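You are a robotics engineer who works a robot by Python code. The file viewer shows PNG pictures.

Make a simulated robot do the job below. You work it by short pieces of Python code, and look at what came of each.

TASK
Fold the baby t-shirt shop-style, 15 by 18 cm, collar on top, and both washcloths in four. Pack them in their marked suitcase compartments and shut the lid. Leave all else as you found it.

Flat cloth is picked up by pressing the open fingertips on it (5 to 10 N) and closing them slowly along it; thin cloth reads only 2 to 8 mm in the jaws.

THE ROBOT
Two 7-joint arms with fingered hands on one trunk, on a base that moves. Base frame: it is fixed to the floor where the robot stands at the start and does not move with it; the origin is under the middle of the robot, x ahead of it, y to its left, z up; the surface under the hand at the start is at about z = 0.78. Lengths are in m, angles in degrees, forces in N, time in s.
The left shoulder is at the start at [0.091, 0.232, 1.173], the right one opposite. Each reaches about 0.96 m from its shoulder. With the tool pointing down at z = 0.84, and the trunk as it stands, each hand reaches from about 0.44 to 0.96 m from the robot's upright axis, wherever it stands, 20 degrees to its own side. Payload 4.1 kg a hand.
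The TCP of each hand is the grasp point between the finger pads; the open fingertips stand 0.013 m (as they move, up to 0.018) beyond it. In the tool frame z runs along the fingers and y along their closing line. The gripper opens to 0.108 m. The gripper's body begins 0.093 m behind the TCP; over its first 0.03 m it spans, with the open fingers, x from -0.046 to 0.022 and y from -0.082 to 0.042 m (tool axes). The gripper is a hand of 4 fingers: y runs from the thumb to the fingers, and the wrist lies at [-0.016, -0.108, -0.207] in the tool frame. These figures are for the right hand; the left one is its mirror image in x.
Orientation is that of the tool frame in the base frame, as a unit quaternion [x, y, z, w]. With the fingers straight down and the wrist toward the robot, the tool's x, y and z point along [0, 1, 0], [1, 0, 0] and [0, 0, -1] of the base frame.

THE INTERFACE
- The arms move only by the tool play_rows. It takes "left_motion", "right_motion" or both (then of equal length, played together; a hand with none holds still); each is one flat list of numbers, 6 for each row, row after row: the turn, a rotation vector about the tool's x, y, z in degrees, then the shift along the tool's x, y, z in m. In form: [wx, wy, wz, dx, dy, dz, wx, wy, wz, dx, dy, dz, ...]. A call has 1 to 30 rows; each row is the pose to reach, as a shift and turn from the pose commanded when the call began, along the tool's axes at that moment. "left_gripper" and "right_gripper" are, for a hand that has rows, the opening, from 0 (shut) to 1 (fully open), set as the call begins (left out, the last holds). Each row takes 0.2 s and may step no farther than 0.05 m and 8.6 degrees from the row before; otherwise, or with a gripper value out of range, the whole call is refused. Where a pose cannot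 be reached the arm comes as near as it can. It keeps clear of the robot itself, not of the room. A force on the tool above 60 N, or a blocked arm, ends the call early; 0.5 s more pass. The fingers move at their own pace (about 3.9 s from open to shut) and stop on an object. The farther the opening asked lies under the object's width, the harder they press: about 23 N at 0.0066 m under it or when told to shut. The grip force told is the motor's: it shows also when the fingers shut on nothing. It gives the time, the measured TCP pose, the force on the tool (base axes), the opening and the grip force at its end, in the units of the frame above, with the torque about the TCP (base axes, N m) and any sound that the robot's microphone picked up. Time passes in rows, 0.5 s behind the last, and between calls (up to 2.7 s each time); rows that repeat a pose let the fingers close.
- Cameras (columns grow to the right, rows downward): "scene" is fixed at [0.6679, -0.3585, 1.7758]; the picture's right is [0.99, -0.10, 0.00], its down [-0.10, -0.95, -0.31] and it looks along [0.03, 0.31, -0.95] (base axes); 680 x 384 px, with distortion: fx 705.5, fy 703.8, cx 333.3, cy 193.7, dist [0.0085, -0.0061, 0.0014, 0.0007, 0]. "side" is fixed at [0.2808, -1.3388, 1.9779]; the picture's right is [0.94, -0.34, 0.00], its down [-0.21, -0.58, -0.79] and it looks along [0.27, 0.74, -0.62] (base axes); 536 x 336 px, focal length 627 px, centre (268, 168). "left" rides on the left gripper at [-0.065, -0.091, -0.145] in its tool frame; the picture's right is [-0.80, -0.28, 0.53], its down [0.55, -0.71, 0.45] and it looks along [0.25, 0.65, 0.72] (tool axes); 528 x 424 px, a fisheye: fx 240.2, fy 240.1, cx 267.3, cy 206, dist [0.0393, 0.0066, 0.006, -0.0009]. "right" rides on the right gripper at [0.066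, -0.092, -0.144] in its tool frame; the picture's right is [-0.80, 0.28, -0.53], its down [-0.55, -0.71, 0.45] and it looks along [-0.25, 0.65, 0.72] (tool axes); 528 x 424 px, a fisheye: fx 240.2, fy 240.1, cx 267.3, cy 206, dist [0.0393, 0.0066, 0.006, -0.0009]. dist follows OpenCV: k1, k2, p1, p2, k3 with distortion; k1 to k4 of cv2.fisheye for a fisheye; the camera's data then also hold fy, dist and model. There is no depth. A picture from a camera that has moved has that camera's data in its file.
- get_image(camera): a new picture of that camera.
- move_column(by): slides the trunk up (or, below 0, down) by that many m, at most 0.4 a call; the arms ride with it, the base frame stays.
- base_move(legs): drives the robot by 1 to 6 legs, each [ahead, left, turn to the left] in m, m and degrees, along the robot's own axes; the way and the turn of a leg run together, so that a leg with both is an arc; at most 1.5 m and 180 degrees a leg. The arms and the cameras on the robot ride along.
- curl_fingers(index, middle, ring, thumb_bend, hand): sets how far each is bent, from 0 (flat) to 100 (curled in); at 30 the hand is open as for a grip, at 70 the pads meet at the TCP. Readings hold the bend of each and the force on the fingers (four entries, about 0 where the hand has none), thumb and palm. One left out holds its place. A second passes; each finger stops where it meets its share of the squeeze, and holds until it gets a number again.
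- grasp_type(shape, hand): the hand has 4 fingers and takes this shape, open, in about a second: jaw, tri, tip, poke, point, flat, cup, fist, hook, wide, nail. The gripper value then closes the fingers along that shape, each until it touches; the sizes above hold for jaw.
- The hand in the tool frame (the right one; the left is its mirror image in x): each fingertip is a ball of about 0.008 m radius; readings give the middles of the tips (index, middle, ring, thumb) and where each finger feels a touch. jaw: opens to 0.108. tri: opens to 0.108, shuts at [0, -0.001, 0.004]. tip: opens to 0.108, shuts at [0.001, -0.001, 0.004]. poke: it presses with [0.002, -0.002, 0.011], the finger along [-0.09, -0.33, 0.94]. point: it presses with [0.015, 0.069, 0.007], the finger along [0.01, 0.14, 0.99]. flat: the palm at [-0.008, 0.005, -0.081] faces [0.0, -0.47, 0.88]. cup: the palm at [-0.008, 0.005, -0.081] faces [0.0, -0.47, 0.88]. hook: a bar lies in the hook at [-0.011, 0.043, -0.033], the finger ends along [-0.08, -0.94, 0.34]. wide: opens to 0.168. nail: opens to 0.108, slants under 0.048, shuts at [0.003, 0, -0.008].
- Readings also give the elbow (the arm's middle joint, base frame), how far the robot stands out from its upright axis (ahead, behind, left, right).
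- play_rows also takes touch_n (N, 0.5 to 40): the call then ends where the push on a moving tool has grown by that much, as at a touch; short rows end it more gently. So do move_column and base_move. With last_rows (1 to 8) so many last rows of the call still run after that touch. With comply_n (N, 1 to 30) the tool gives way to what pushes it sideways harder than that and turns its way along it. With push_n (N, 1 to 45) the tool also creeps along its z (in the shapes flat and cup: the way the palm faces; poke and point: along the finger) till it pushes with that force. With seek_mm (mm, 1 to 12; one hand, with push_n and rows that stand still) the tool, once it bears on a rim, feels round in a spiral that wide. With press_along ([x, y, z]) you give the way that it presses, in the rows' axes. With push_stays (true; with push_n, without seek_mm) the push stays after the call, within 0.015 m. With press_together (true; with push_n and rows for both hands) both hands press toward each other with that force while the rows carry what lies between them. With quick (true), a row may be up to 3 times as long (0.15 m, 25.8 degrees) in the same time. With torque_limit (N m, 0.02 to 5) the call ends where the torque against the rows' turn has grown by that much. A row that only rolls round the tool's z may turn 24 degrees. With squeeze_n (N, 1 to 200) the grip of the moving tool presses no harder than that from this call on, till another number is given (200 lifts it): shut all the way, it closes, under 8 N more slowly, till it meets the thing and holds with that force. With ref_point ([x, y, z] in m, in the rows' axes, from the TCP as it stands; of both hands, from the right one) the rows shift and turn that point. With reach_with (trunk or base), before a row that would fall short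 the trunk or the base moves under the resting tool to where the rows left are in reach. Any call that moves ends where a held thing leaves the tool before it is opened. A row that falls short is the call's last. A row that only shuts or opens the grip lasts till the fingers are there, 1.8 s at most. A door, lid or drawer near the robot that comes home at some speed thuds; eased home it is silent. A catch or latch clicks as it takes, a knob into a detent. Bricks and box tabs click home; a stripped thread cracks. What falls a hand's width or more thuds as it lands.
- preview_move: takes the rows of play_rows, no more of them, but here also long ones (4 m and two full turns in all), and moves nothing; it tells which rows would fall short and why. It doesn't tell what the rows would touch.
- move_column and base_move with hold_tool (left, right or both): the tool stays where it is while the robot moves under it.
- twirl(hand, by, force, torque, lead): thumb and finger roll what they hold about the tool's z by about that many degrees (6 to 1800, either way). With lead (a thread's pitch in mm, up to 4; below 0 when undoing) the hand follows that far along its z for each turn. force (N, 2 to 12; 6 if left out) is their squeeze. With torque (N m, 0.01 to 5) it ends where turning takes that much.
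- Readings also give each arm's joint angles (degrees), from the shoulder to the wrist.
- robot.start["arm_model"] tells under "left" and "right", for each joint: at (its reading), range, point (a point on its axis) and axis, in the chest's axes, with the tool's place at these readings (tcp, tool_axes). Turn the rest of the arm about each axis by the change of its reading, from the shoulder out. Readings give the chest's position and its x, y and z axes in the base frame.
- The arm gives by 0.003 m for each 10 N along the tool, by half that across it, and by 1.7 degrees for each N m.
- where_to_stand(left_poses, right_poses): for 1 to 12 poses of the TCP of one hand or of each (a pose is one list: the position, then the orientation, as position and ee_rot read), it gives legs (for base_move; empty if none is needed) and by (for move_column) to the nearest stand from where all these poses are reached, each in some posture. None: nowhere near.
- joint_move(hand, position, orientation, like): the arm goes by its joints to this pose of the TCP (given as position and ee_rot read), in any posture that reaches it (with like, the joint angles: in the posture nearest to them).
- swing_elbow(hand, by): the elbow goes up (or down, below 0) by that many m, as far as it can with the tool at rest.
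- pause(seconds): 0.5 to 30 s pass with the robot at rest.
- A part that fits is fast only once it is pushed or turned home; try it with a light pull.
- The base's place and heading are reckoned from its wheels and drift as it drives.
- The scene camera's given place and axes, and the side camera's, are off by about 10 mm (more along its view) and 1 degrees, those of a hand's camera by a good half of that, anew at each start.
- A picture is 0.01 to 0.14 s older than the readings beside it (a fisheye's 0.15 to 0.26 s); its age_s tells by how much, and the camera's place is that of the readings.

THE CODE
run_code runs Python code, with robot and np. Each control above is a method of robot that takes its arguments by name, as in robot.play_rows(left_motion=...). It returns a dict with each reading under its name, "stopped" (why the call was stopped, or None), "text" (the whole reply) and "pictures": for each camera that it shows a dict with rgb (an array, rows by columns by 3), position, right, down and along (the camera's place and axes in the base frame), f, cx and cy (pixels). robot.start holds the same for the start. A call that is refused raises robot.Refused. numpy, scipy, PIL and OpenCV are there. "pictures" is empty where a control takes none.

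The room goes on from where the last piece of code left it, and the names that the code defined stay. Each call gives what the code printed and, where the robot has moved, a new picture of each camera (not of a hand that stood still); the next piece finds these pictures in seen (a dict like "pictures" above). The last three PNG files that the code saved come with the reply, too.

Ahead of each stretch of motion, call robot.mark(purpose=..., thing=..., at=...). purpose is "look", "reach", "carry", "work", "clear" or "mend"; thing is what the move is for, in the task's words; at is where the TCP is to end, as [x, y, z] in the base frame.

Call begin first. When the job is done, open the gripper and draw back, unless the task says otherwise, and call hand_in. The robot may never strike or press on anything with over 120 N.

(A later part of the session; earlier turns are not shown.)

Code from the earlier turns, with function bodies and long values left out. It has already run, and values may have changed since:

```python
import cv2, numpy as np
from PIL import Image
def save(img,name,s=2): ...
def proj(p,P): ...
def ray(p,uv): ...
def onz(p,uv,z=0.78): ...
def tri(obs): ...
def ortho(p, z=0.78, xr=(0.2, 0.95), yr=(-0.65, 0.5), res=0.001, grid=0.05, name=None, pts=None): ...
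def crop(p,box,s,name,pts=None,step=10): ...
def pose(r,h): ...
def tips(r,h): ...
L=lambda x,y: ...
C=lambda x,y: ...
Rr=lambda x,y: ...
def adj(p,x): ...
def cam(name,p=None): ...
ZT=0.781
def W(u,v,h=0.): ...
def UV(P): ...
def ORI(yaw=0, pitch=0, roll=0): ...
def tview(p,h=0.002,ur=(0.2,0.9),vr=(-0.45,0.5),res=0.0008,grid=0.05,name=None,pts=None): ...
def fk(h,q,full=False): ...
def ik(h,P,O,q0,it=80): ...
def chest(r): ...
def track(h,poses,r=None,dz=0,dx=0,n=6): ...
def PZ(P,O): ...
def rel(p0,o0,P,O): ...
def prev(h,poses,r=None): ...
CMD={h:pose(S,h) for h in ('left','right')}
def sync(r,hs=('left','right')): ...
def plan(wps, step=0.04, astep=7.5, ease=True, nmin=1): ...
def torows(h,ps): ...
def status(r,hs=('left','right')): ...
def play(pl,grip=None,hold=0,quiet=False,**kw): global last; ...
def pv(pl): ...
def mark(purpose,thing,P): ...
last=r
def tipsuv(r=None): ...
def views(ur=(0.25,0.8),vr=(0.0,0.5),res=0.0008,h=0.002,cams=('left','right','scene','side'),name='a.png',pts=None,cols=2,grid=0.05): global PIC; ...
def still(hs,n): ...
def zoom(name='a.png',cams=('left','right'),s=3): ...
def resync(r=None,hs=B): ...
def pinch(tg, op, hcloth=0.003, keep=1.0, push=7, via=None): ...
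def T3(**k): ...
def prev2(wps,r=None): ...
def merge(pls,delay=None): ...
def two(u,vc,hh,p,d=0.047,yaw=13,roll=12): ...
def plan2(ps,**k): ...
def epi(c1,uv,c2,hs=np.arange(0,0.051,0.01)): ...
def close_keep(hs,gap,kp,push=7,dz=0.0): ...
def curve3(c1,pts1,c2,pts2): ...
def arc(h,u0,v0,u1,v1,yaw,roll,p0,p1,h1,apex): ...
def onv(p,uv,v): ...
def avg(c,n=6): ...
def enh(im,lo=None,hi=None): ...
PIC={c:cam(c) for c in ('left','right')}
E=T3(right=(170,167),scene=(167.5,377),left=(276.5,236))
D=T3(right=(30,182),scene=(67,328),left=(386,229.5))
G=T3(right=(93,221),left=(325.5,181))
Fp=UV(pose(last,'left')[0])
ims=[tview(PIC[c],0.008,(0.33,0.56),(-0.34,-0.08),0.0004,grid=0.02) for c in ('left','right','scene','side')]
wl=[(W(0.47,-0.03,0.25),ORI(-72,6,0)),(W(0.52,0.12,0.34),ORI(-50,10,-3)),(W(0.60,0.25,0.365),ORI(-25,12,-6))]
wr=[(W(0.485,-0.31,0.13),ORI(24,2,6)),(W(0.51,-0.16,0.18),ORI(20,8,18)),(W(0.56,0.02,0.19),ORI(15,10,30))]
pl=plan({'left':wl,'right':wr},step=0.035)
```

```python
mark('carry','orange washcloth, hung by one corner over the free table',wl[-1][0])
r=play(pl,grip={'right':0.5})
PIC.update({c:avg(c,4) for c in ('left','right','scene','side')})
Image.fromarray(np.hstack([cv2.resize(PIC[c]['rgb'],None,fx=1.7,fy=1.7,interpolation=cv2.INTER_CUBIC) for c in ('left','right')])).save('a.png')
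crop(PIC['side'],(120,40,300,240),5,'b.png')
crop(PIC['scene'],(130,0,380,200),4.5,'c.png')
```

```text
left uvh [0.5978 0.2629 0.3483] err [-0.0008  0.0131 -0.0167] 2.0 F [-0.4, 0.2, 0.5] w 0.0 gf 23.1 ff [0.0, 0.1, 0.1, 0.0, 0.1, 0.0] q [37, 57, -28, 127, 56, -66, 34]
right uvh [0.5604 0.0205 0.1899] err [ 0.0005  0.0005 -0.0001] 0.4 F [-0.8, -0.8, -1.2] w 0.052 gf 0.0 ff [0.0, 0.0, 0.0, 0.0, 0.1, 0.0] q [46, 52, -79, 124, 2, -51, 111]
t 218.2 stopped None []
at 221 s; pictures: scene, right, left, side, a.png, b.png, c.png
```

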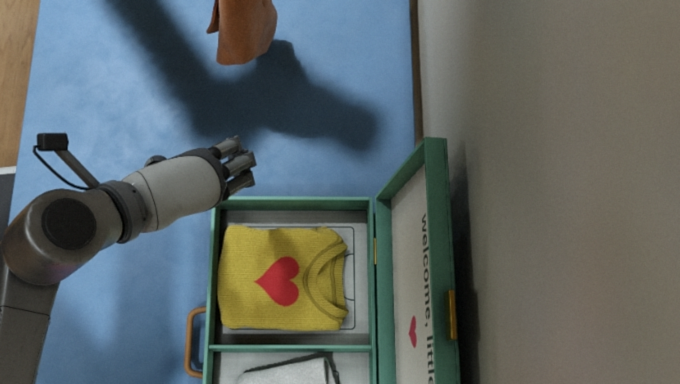

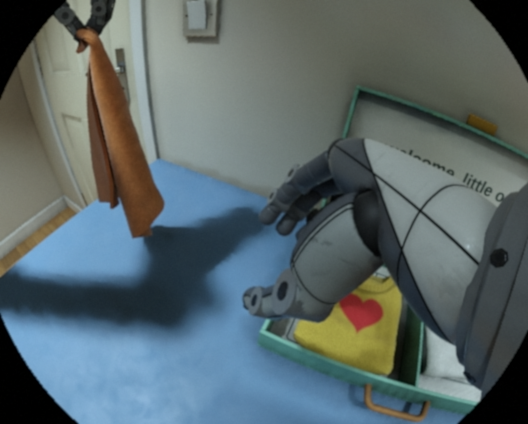

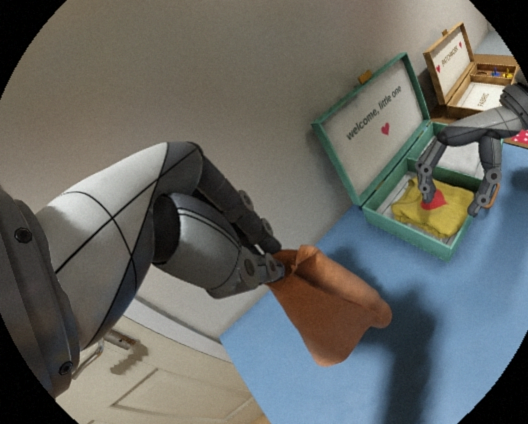

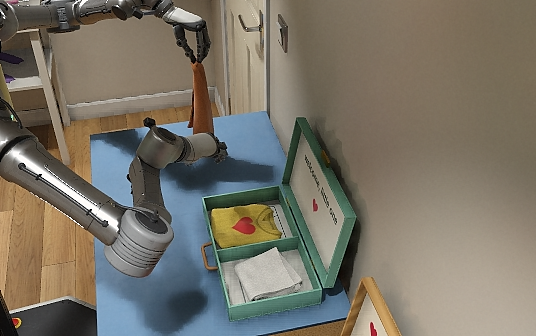

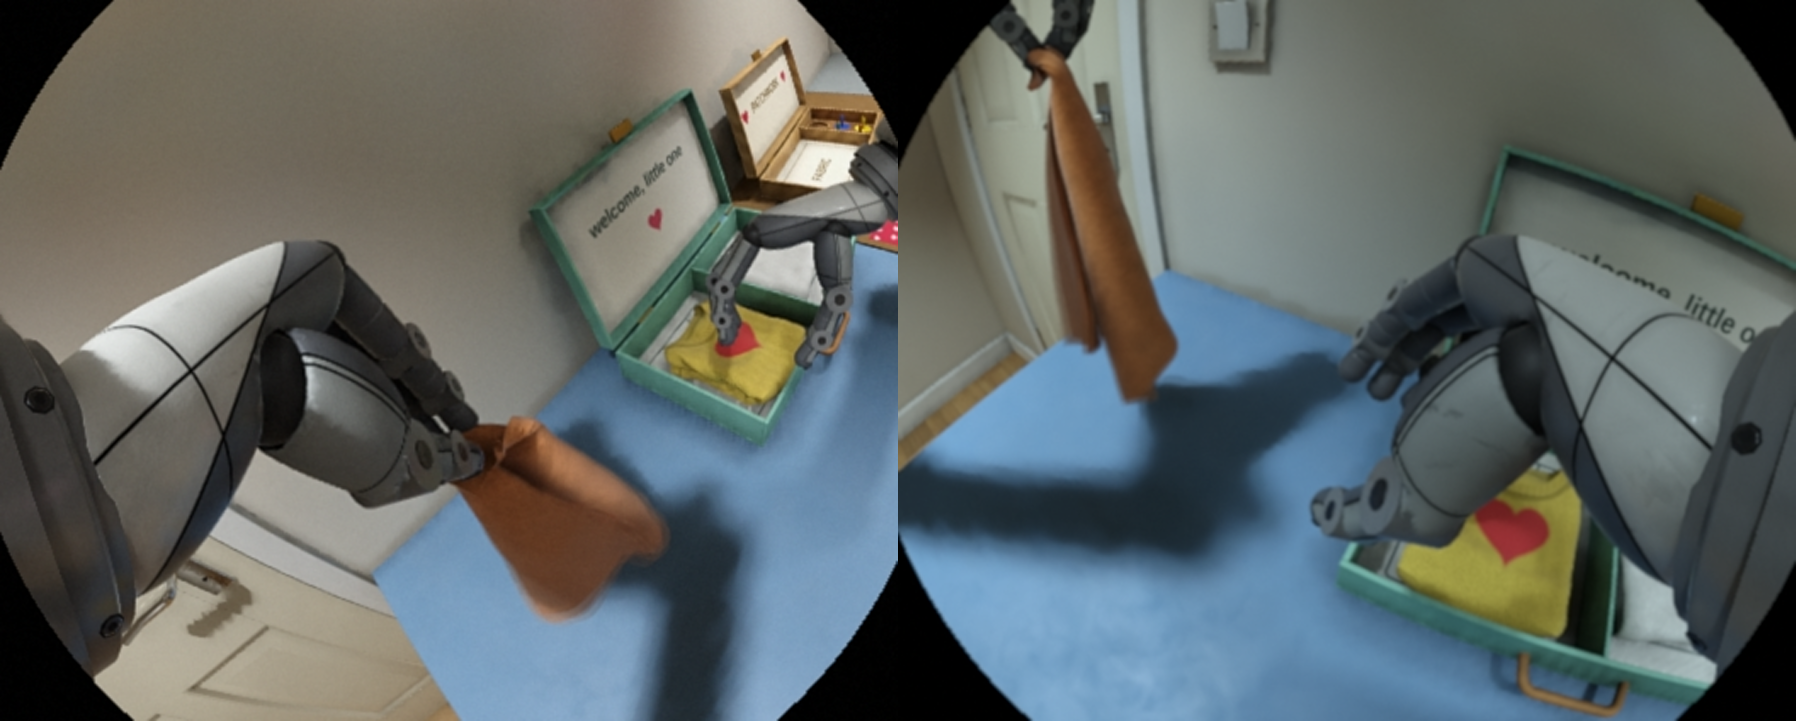

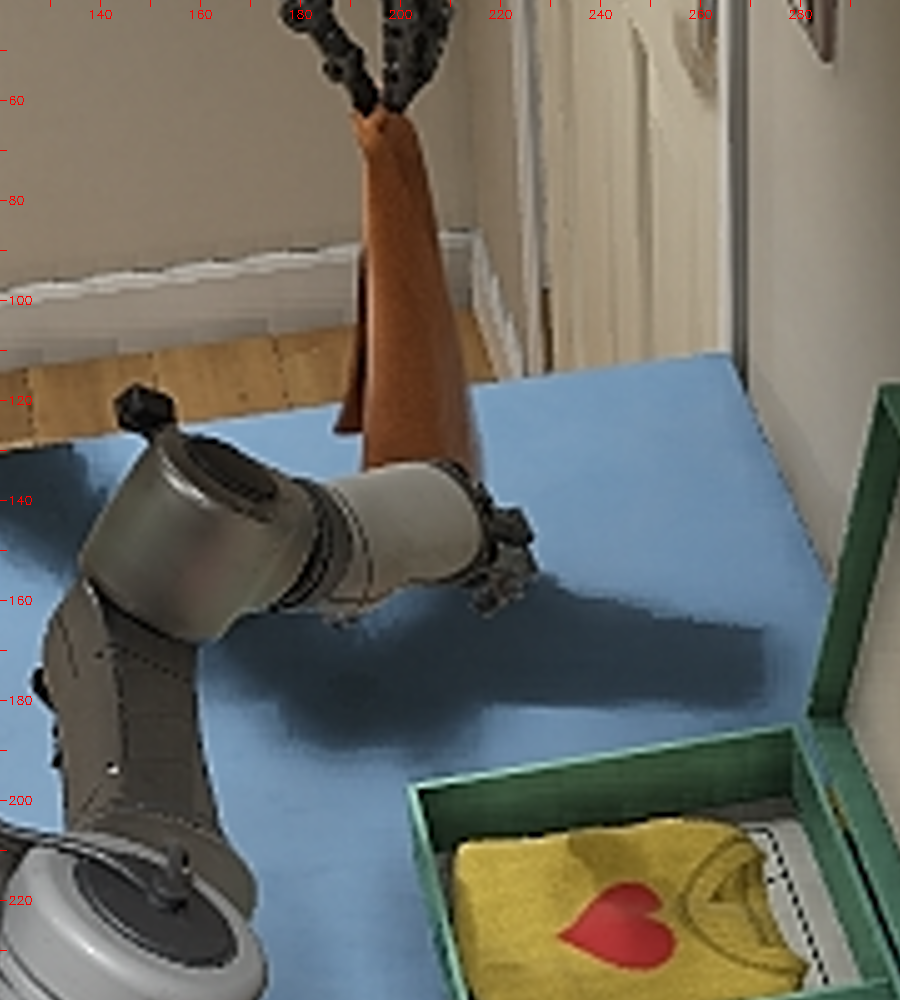

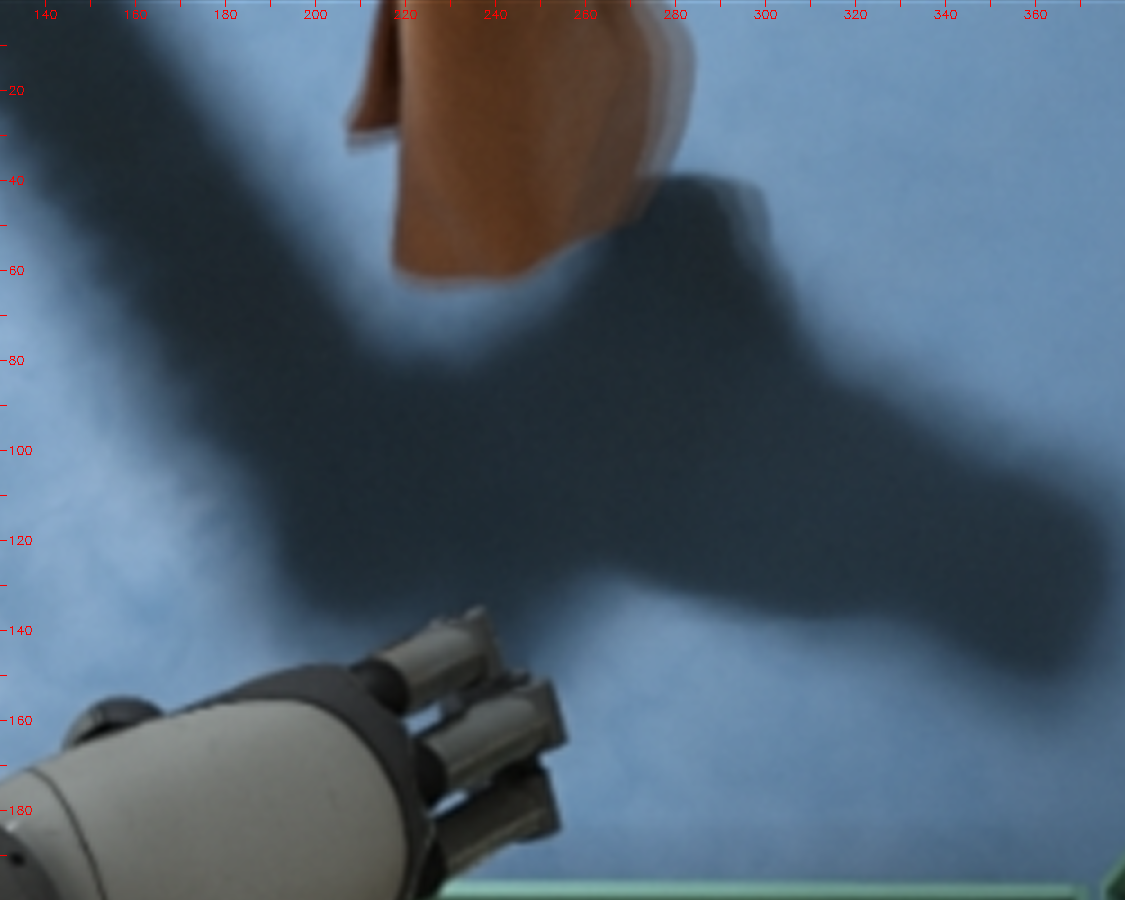

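```python
sync(last,['left']); print(UV(CMD['left'][0]))
PIC.update({c:avg(c,3) for c in ('left','right','scene','side')})
crop(PIC['right'],(50,10,200,260),5,'a.png')
crop(PIC['left'],(250,220,420,390),6,'b.png')
crop(PIC['scene'],(190,0,310,90),7,'c.png')
```

```text
[0.59776267 0.26288263 0.3483    ]
at 221 s; pictures: a.png, b.png, c.png
```

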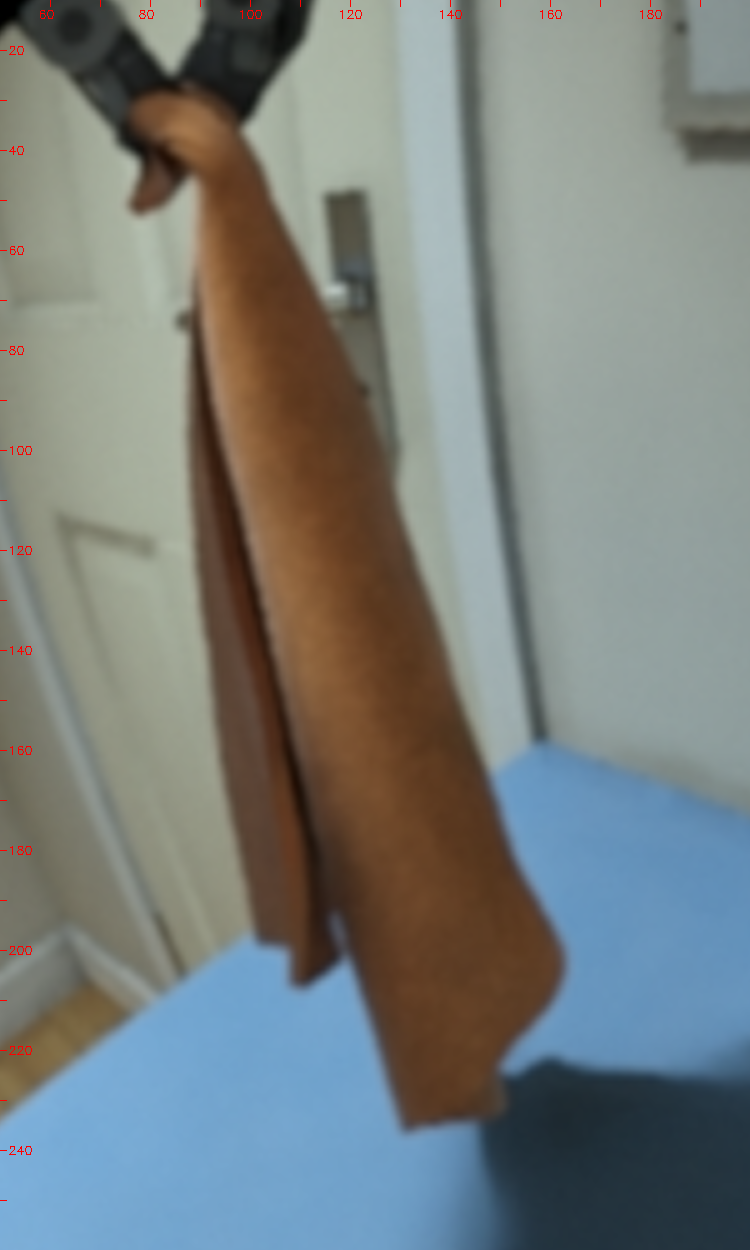

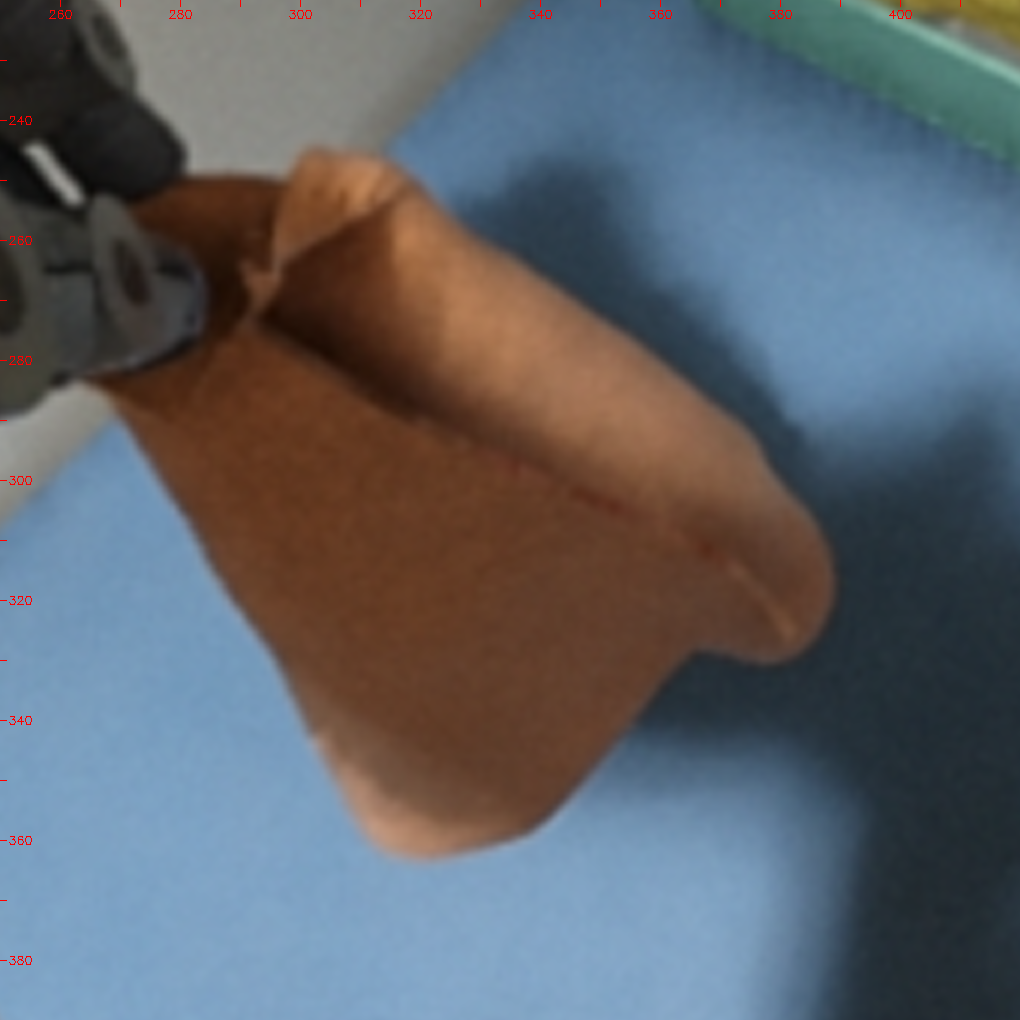

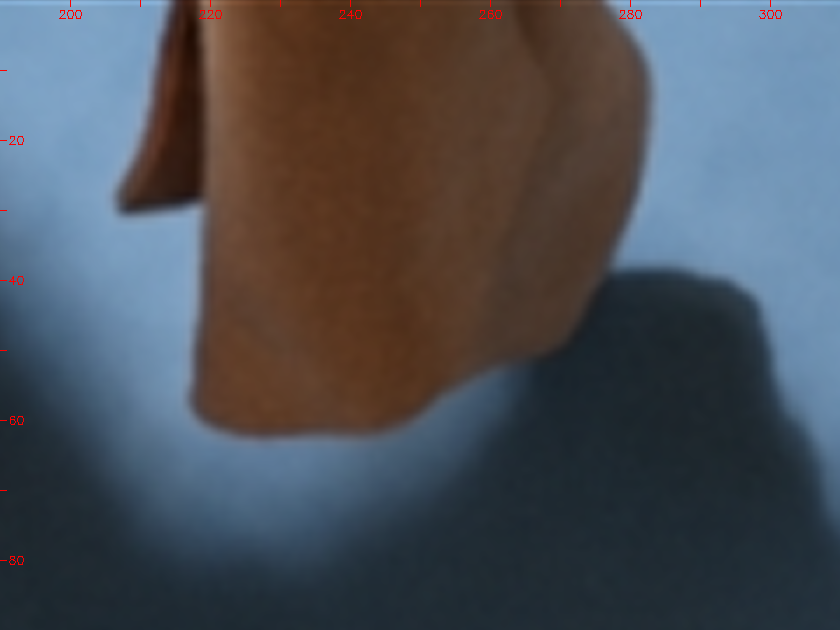

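```python
PIC.update({c:avg(c,8) for c in ('left','right','scene','side')})
def ecrop(p,box,s,name,lo=1,hi=99.5):
    im=p['rgb'].astype(float); x0,y0,x1,y1=box; sub=im[y0:y1,x0:x1]
    m=(sub[...,0]>sub[...,2]*1.3); g=im[...,0]*0.7+im[...,1]*0.3
    a,b=np.percentile(g[y0:y1,x0:x1][m],[lo,hi]); g=np.clip((g-a)/(b-a),0,1)**0.8*255
    out=np.stack([g]*3,-1); M=(im[...,0]>im[...,2]*1.15); out[~M]=im[~M]*0.6+np.array([0,0,60])
    crop(np.clip(out,0,255).astype(np.uint8),box,s,name)
ecrop(PIC['right'],(80,120,190,250),8,'a.png',hi=90)
ecrop(PIC['scene'],(190,0,310,90),8,'b.png',hi=95)
ecrop(PIC['side'],(170,55,230,145),10,'c.png')
T3(right=(131,236),scene=(218,59)); T3(right=(148,232),scene=(247,61)); T3(right=(163,203),scene=(283,14)); T3(right=(150,222),scene=(258,52));T3(right=(108,207),scene=(207,29));T3(right=(101,198),scene=(207,29))
```

```text
[0.5567 0.2013 0.1082] [[2.0, 0.6], [-1.0, -1.7]]
[0.5932 0.2184 0.073 ] [[2.1, 0.8], [-1.1, -2.1]]
[0.6534 0.2728 0.0747] [[-9.5, -4.9], [4.8, 12.1]]
[0.6093 0.2319 0.0738] [[1.4, 0.5], [-0.7, -1.4]]
[0.5486 0.2184 0.1557] [[0.4, 0.1], [-0.3, -0.3]]
[0.5475 0.2138 0.1706] [[4.8, 0.9], [-3.0, -3.2]]
at 221 s; pictures: a.png, b.png, c.png
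```

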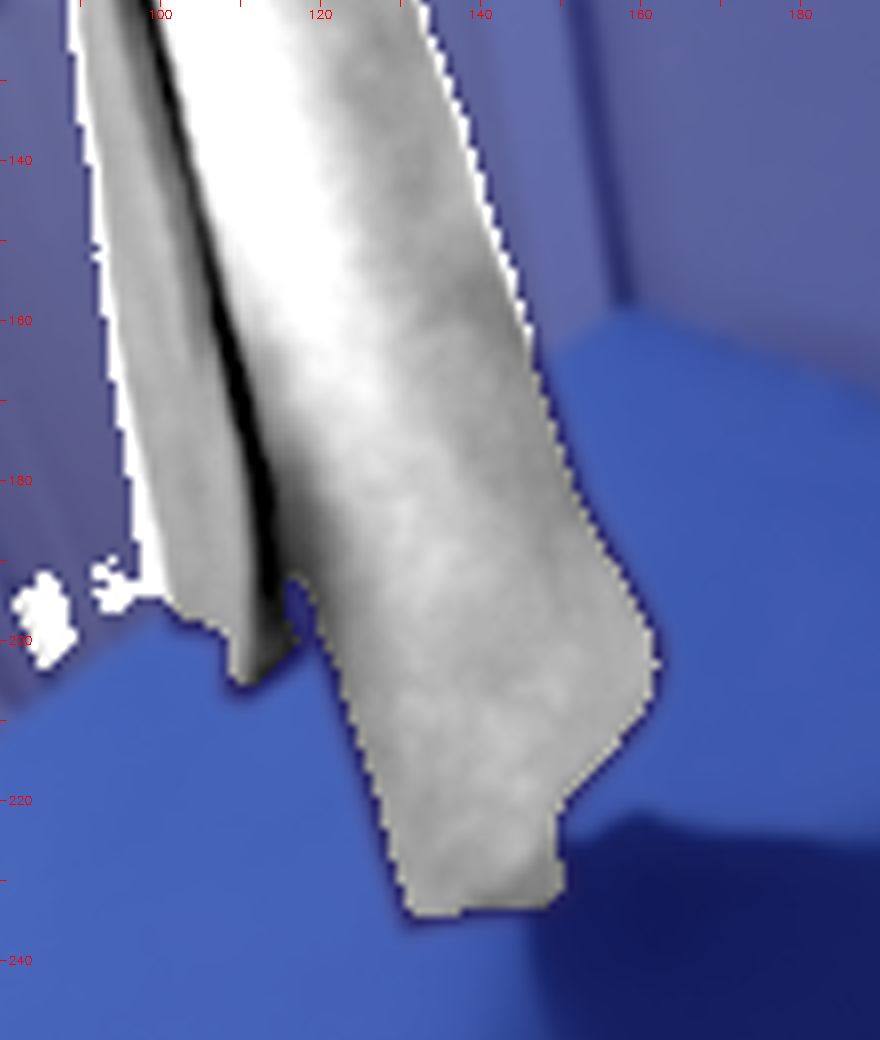

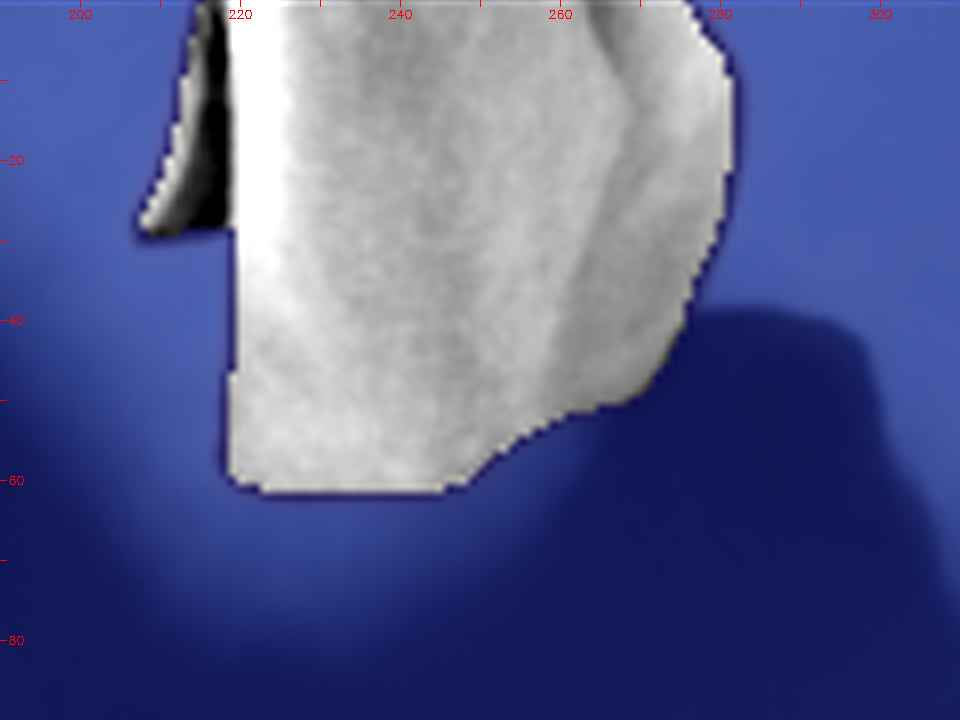

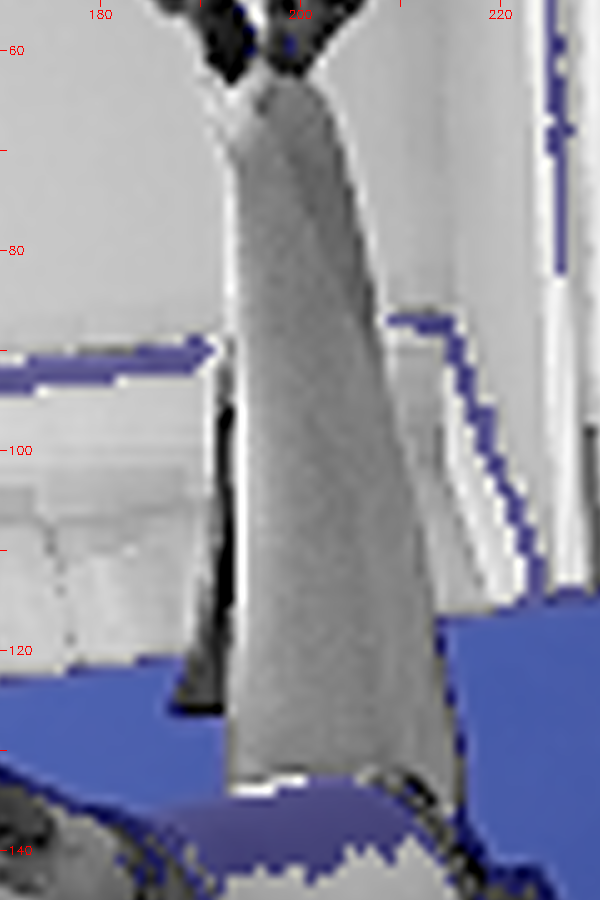

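```python
E=T3(right=(163,203),scene=(268,15))
T3(right=(162,199),scene=(268,12));T3(right=(161,208),scene=(266,22));T3(right=(150,221),scene=(260,42))
Fp=UV(CMD['left'][0]); print(np.linalg.norm(E-Fp))
for uv in [(283,14),(276,0),(277,38),(270,49),(258,52),(247,61),(218,59)]:
    for h in (0.02,0.05,0.08,0.11,0.14):
        X=onz(PIC['scene'],uv,ZT+h); print(uv,UV(X).round(3),'d',round(np.linalg.norm(UV(X)-Fp),3),'right',proj(PIC['right'],X).round(0),'left',proj(PIC['left'],X).round(0),'side',proj(PIC['side'],X).round(0))
    print()
```

```text
[0.6346 0.2517 0.0995] [[-12.2, -6.5], [5.8, 14.7]]
[0.6353 0.2526 0.1064] [[-12.2, -6.4], [5.9, 14.6]]
[0.63   0.2494 0.091 ] [[-10.2, -5.2], [4.9, 12.1]]
[0.6138 0.2464 0.0676] [[-1.8, -0.8], [1.0, 2.0]]
0.2518158304402785
(283, 14) [0.642 0.328 0.02 ] d 0.338 right [137. 214.] left [310. 356.] side [215. 138.]
(283, 14) [0.644 0.309 0.05 ] d 0.305 right [140. 205.] left [312. 345.] side [216. 134.]
(283, 14) [0.646 0.29  0.08 ] d 0.274 right [143. 195.] left [313. 333.] side [217. 129.]
(283, 14) [0.648 0.271 0.11 ] d 0.244 right [148. 183.] left [315. 319.] side [218. 124.]
(283, 14) [0.65  0.252 0.14 ] d 0.215 right [153. 170.] left [317. 304.] side [220. 119.]

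(276, 0) [0.631 0.353 0.02 ] d 0.342 right [125. 213.] left [304. 369.] side [210. 134.]
(276, 0) [0.633 0.334 0.05 ] d 0.309 right [127. 204.] left [306. 359.] side [211. 130.]
(276, 0) [0.635 0.314 0.08 ] d 0.276 right [130. 194.] left [307. 347.] side [212. 125.]
(276, 0) [0.637 0.294 0.11 ] d 0.244 right [134. 182.] left [309. 333.] side [214. 121.]
(276, 0) [0.64  0.275 0.14 ] d 0.213 right [138. 169.] left [311. 318.] side [215. 116.]

(277, 38) [0.634 0.285 0.02 ] d 0.331 right [148. 225.] left [330. 343.] side [215. 146.]
(277, 38) [0.636 0.267 0.05 ] d 0.301 right [152. 216.] left [331. 332.] side [216. 142.]
(277, 38) [0.638 0.249 0.08 ] d 0.272 right [156. 205.] left [333. 319.] side [217. 137.]
(277, 38) [0.64  0.232 0.11 ] d 0.244 right [161. 193.] left [335. 305.] side [218. 132.]
(277, 38) [0.643 0.214 0.14 ] d 0.219 right [166. 180.] left [337. 289.] side [219. 127.]

(270, 49) [0.623 0.265 0.02 ] d 0.329 right [151. 232.] left [341. 339.] side [212. 150.]
(270, 49) [0.626 0.248 0.05 ] d 0.3 right [155. 223.] left [343. 327.] side [214. 146.]
(270, 49) [0.628 0.231 0.08 ] d 0.272 right [159. 213.] left [345. 314.] side [215. 141.]
(270, 49) [0.631 0.214 0.11 ] d 0.245 right [164. 200.] left [347. 300.] side [216. 136.]
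(270, 49) [0.633 0.197 0.14 ] d 0.221 right [171. 186.] left [349. 284.] side [217. 130.]

(258, 52) [0.605 0.26  0.02 ] d 0.328 right [146. 240.] left [349. 343.] side [207. 152.]
(258, 52) [0.608 0.243 0.05 ] d 0.299 right [150. 231.] left [352. 332.] side [208. 147.]
(258, 52) [0.611 0.226 0.08 ] d 0.271 right [154. 220.] left [354. 318.] side [209. 142.]
(258, 52) [0.614 0.209 0.11 ] d 0.245 right [159. 208.] left [356. 304.] side [211. 137.]
(258, 52) [0.617 0.192 0.14 ] d 0.221 right [165. 194.] left [358. 287.] side [212. 132.]

(247, 61) [0.589 0.244 0.02 ] d 0.329 right [146. 250.] left [362. 343.] side [202. 156.]
(247, 61) [0.592 0.227 0.05 ] d 0.3 right [149. 241.] left [364. 331.] side [204. 151.]
(247, 61) [0.596 0.211 0.08 ] d 0.273 right [153. 230.] left [367. 317.] side [205. 146.]
(247, 61) [0.599 0.195 0.11 ] d 0.248 right [158. 218.] left [369. 302.] side [207. 141.]
(247, 61) [0.603 0.179 0.14 ] d 0.225 right [165. 203.] left [372. 285.] side [208. 136.]

(218, 59) [0.544 0.247 0.02 ] d 0.333 right [126. 267.] left [379. 360.] side [188. 157.]
(218, 59) [0.549 0.23  0.05 ] d 0.304 right [128. 258.] left [382. 348.] side [189. 153.]
(218, 59) [0.554 0.214 0.08 ] d 0.276 right [132. 248.] left [385. 334.] side [191. 147.]
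(218, 59) [0.559 0.198 0.11 ] d 0.25 right [135. 236.] left [388. 319.] side [193. 142.]
(218, 59) [0.563 0.181 0.14 ] d 0.226 right [140. 221.] left [391. 301.] side [194. 137.]
at 221 s; pictures: none, as the robot has not moved
```

```python
O=CMD['left'][1]
wl=[(W(0.603,0.260,0.315),O),(W(0.64,0.24,0.272),ORI(-30,12,-4)),(W(0.70,0.205,0.238),ORI(-35,12,-3))]
pl=plan({'left':wl},step=0.022)
if pv(pl):
    mark('work','orange washcloth, spread it out',wl[-1][0])
    r=play(pl)
PIC.update({c:avg(c,3) for c in ('left','right','scene','side')})
PIC.update({c:avg(c,4) for c in ('left','right','scene','side')})
crop(PIC['right'],(90,60,270,280),4.5,'a.png')
crop(PIC['left'],(250,220,450,400),5,'b.png')
crop(PIC['scene'],(190,0,380,130),5.5,'c.png')
```

```text
9 rows: every row is in reach
left uvh [0.7004 0.2047 0.2384] err [ 0.0003 -0.0003  0.0004] 0.1 F [0.7, 1.2, 0.1] w 0.0 gf 23.4 ff [0.0, 0.0, 0.0, 0.1, 0.0, 0.0] q [44, 42, -41, 102, 53, -55, 14]
t 223.5 stopped None []
at 225 s; pictures: scene, left, side, a.png, b.png, c.png
```

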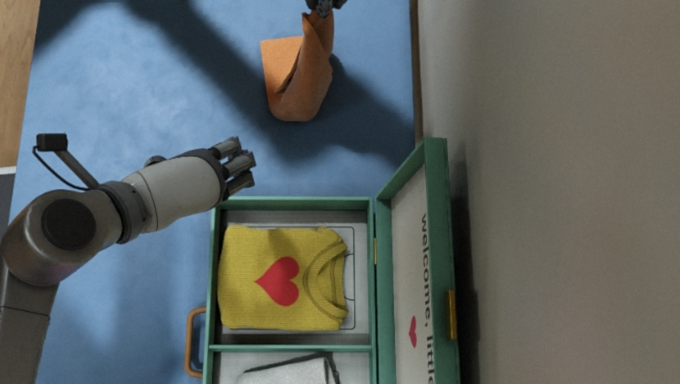

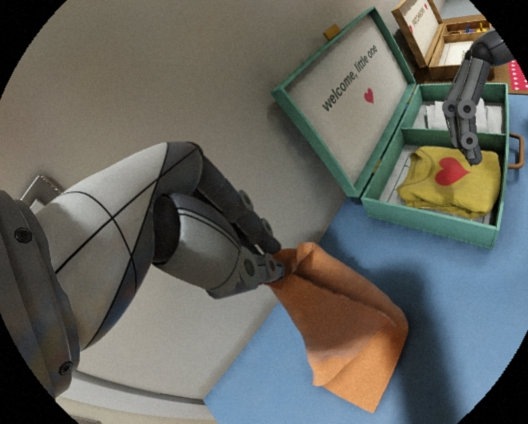

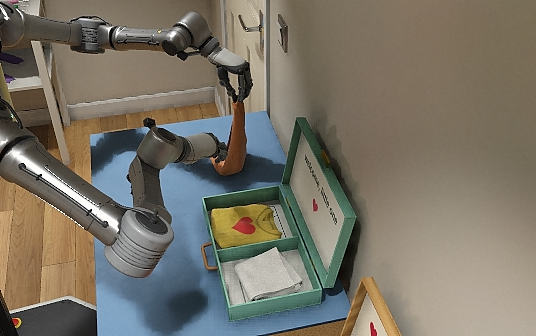

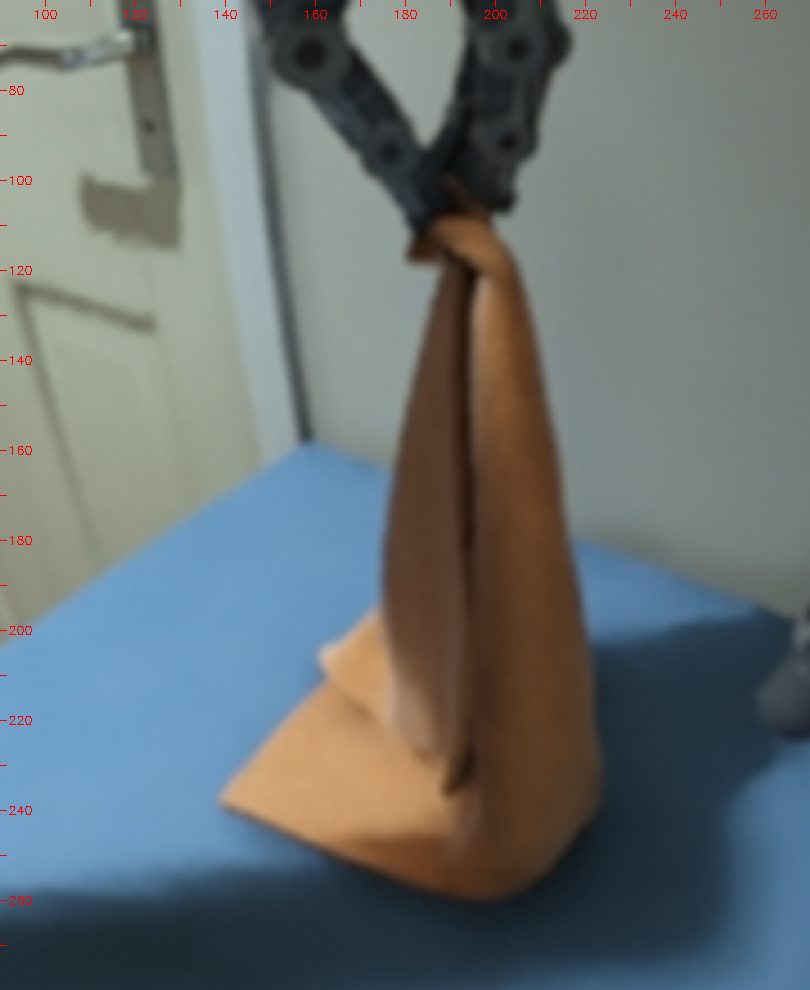

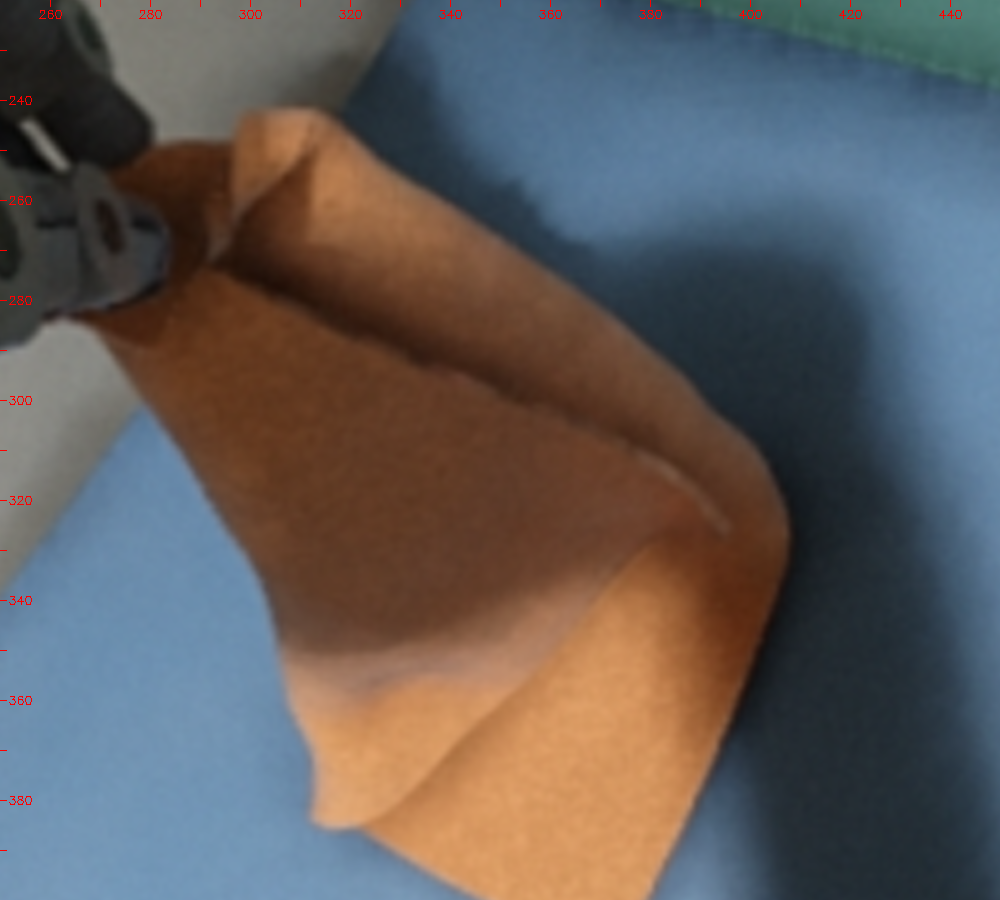

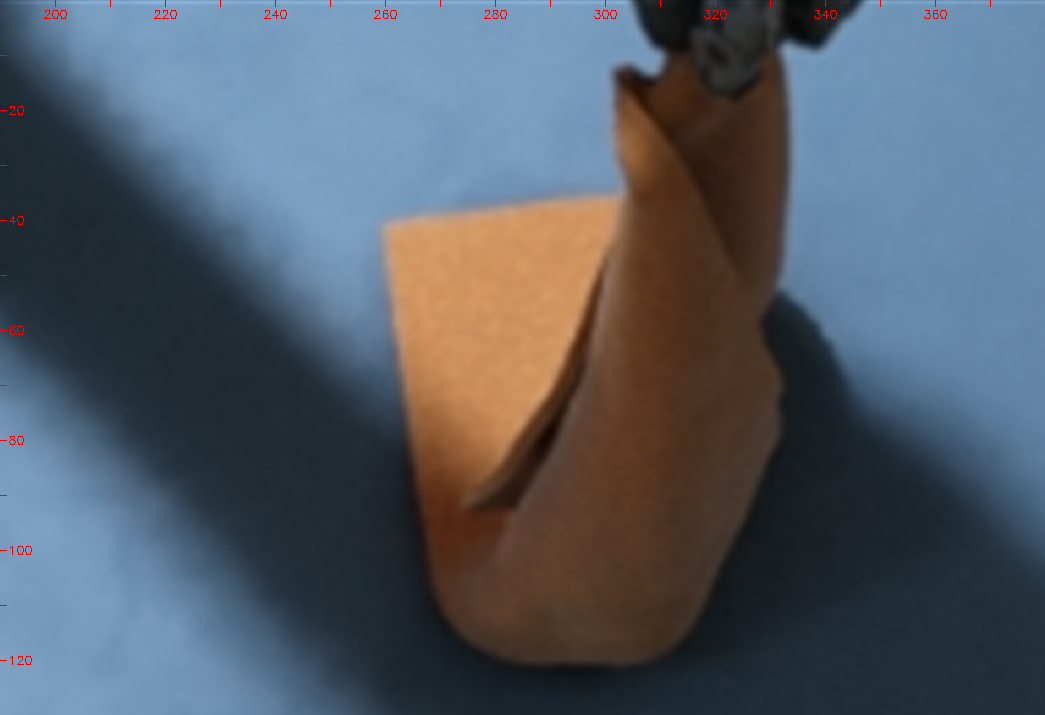

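```python
PIC.update({c:avg(c,8) for c in ('left','right','scene','side')})
ecrop(PIC['scene'],(270,20,370,130),9,'a.png',hi=75)
ecrop(PIC['right'],(170,170,250,270),9,'b.png',hi=80)
crop(PIC['side'],(200,90,270,185),10,'c.png')
Fp=UV(CMD['left'][0])
for uv in [(332,70),(331,80),(322,100),(315,113),(295,120),(270,112),(328,58),(313,28)]:
    for h in (0.003,0.02,0.04,0.07,0.1,0.14,0.19):
        X=onz(PIC['scene'],uv,ZT+h); print(uv,UV(X).round(3),'d',round(np.linalg.norm(UV(X)-Fp),3),'right',proj(PIC['right'],X).round(0),'left',proj(PIC['left'],X).round(0),'side',proj(PIC['side'],X).round(0))
    print()
print('G');T3(scene=(259.5,41),right=(138.5,237.5),left=(374,412))
```

```text
(332, 70) [0.72  0.238 0.003] d 0.238 right [196. 214.] left [328. 340.] side [245. 155.]
(332, 70) [0.72  0.229 0.02 ] d 0.22 right [199. 209.] left [327. 333.] side [245. 152.]
(332, 70) [0.72  0.219 0.04 ] d 0.199 right [202. 203.] left [327. 324.] side [245. 149.]
(332, 70) [0.719 0.203 0.07 ] d 0.169 right [208. 193.] left [326. 309.] side [246. 144.]
(332, 70) [0.719 0.187 0.1  ] d 0.14 right [214. 182.] left [325. 291.] side [247. 139.]
(332, 70) [0.718 0.166 0.14 ] d 0.107 right [224. 165.] left [322. 263.] side [248. 132.]
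(332, 70) [0.717 0.14  0.19 ] d 0.083 right [239. 139.] left [318. 219.] side [249. 123.]

(331, 80) [0.719 0.221 0.003] d 0.236 right [203. 217.] left [335. 331.] side [245. 158.]
(331, 80) [0.718 0.212 0.02 ] d 0.219 right [205. 212.] left [335. 324.] side [246. 156.]
(331, 80) [0.718 0.202 0.04 ] d 0.199 right [209. 206.] left [334. 314.] side [246. 153.]
(331, 80) [0.718 0.187 0.07 ] d 0.17 right [215. 196.] left [334. 299.] side [247. 148.]
(331, 80) [0.717 0.171 0.1  ] d 0.143 right [221. 185.] left [332. 281.] side [247. 143.]
(331, 80) [0.717 0.151 0.14 ] d 0.113 right [232. 168.] left [330. 252.] side [248. 135.]
(331, 80) [0.716 0.125 0.19 ] d 0.094 right [248. 142.] left [326. 208.] side [250. 126.]

(322, 100) [0.705 0.187 0.003] d 0.236 right [213. 228.] left [354. 316.] side [243. 166.]
(322, 100) [0.705 0.178 0.02 ] d 0.22 right [216. 223.] left [354. 308.] side [244. 163.]
(322, 100) [0.705 0.169 0.04 ] d 0.201 right [220. 217.] left [354. 299.] side [244. 160.]
(322, 100) [0.705 0.155 0.07 ] d 0.175 right [226. 207.] left [354. 282.] side [245. 155.]
(322, 100) [0.705 0.14  0.1  ] d 0.152 right [233. 195.] left [353. 263.] side [246. 149.]
(322, 100) [0.705 0.121 0.14 ] d 0.129 right [245. 178.] left [352. 234.] side [247. 142.]
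(322, 100) [0.705 0.097 0.19 ] d 0.118 right [263. 151.] left [348. 190.] side [248. 132.]

(315, 113) [0.694 0.164 0.003] d 0.239 right [219. 236.] left [368. 307.] side [241. 171.]
(315, 113) [0.694 0.157 0.02 ] d 0.223 right [223. 231.] left [368. 299.] side [242. 168.]
(315, 113) [0.695 0.148 0.04 ] d 0.206 right [227. 225.] left [368. 289.] side [242. 164.]
(315, 113) [0.695 0.134 0.07 ] d 0.182 right [233. 215.] left [368. 272.] side [243. 159.]
(315, 113) [0.695 0.12  0.1  ] d 0.162 right [241. 203.] left [367. 253.] side [244. 154.]
(315, 113) [0.696 0.102 0.14 ] d 0.142 right [254. 185.] left [366. 223.] side [245. 146.]
(315, 113) [0.696 0.08  0.19 ] d 0.134 right [273. 157.] left [362. 178.] side [246. 136.]

(295, 120) [0.664 0.152 0.003] d 0.244 right [215. 250.] left [389. 308.] side [232. 175.]
(295, 120) [0.664 0.145 0.02 ] d 0.229 right [219. 245.] left [389. 300.] side [233. 172.]
(295, 120) [0.665 0.136 0.04 ] d 0.213 right [223. 239.] left [390. 289.] side [233. 168.]
(295, 120) [0.666 0.123 0.07 ] d 0.19 right [230. 228.] left [390. 272.] side [234. 163.]
(295, 120) [0.668 0.11  0.1  ] d 0.171 right [238. 217.] left [391. 252.] side [235. 157.]
(295, 120) [0.669 0.092 0.14 ] d 0.153 right [251. 198.] left [390. 221.] side [236. 150.]
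(295, 120) [0.671 0.07  0.19 ] d 0.146 right [271. 168.] left [387. 175.] side [238. 140.]

(270, 112) [0.625 0.166 0.003] d 0.25 right [196. 262.] left [408. 327.] side [219. 174.]
(270, 112) [0.626 0.158 0.02 ] d 0.235 right [199. 257.] left [409. 319.] side [219. 171.]
(270, 112) [0.628 0.149 0.04 ] d 0.218 right [203. 251.] left [410. 308.] side [220. 168.]
(270, 112) [0.63  0.135 0.07 ] d 0.195 right [209. 241.] left [412. 290.] side [221. 162.]
(270, 112) [0.633 0.121 0.1  ] d 0.175 right [217. 229.] left [413. 270.] side [222. 157.]
(270, 112) [0.636 0.103 0.14 ] d 0.155 right [229. 209.] left [414. 237.] side [224. 149.]
(270, 112) [0.64 0.08 0.19] d 0.146 right [249. 179.] left [413. 187.] side [226. 139.]

(328, 58) [0.714 0.26  0.003] d 0.242 right [186. 212.] left [323. 354.] side [241. 151.]
(328, 58) [0.714 0.25  0.02 ] d 0.223 right [189. 207.] left [323. 347.] side [242. 149.]
(328, 58) [0.714 0.239 0.04 ] d 0.201 right [192. 201.] left [322. 338.] side [242. 146.]
(328, 58) [0.713 0.223 0.07 ] d 0.169 right [197. 191.] left [321. 323.] side [243. 141.]
(328, 58) [0.713 0.206 0.1  ] d 0.139 right [203. 180.] left [320. 306.] side [244. 136.]
(328, 58) [0.713 0.184 0.14 ] d 0.101 right [212. 163.] left [317. 278.] side [245. 129.]
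(328, 58) [0.712 0.157 0.19 ] d 0.069 right [227. 138.] left [313. 234.] side [246. 120.]

(313, 28) [0.69  0.313 0.003] d 0.259 right [160. 209.] left [314. 392.] side [231. 143.]
(313, 28) [0.69  0.303 0.02 ] d 0.239 right [162. 205.] left [313. 386.] side [231. 140.]
(313, 28) [0.69  0.291 0.04 ] d 0.216 right [164. 199.] left [313. 378.] side [232. 137.]
(313, 28) [0.691 0.273 0.07 ] d 0.181 right [168. 189.] left [311. 365.] side [232. 133.]
(313, 28) [0.691 0.255 0.1  ] d 0.147 right [173. 178.] left [310. 349.] side [233. 128.]
(313, 28) [0.692 0.231 0.14 ] d 0.102 right [181. 161.] left [307. 323.] side [235. 122.]
(313, 28) [0.692 0.2   0.19 ] d 0.049 right [193. 136.] left [303. 279.] side [236. 113.]

G
[0.6046 0.2843 0.011 ] [[-0.8, -0.1], [-0.1, 0.3], [-1.1, -0.7]]
at 225 s; pictures: a.png, b.png, c.png
```

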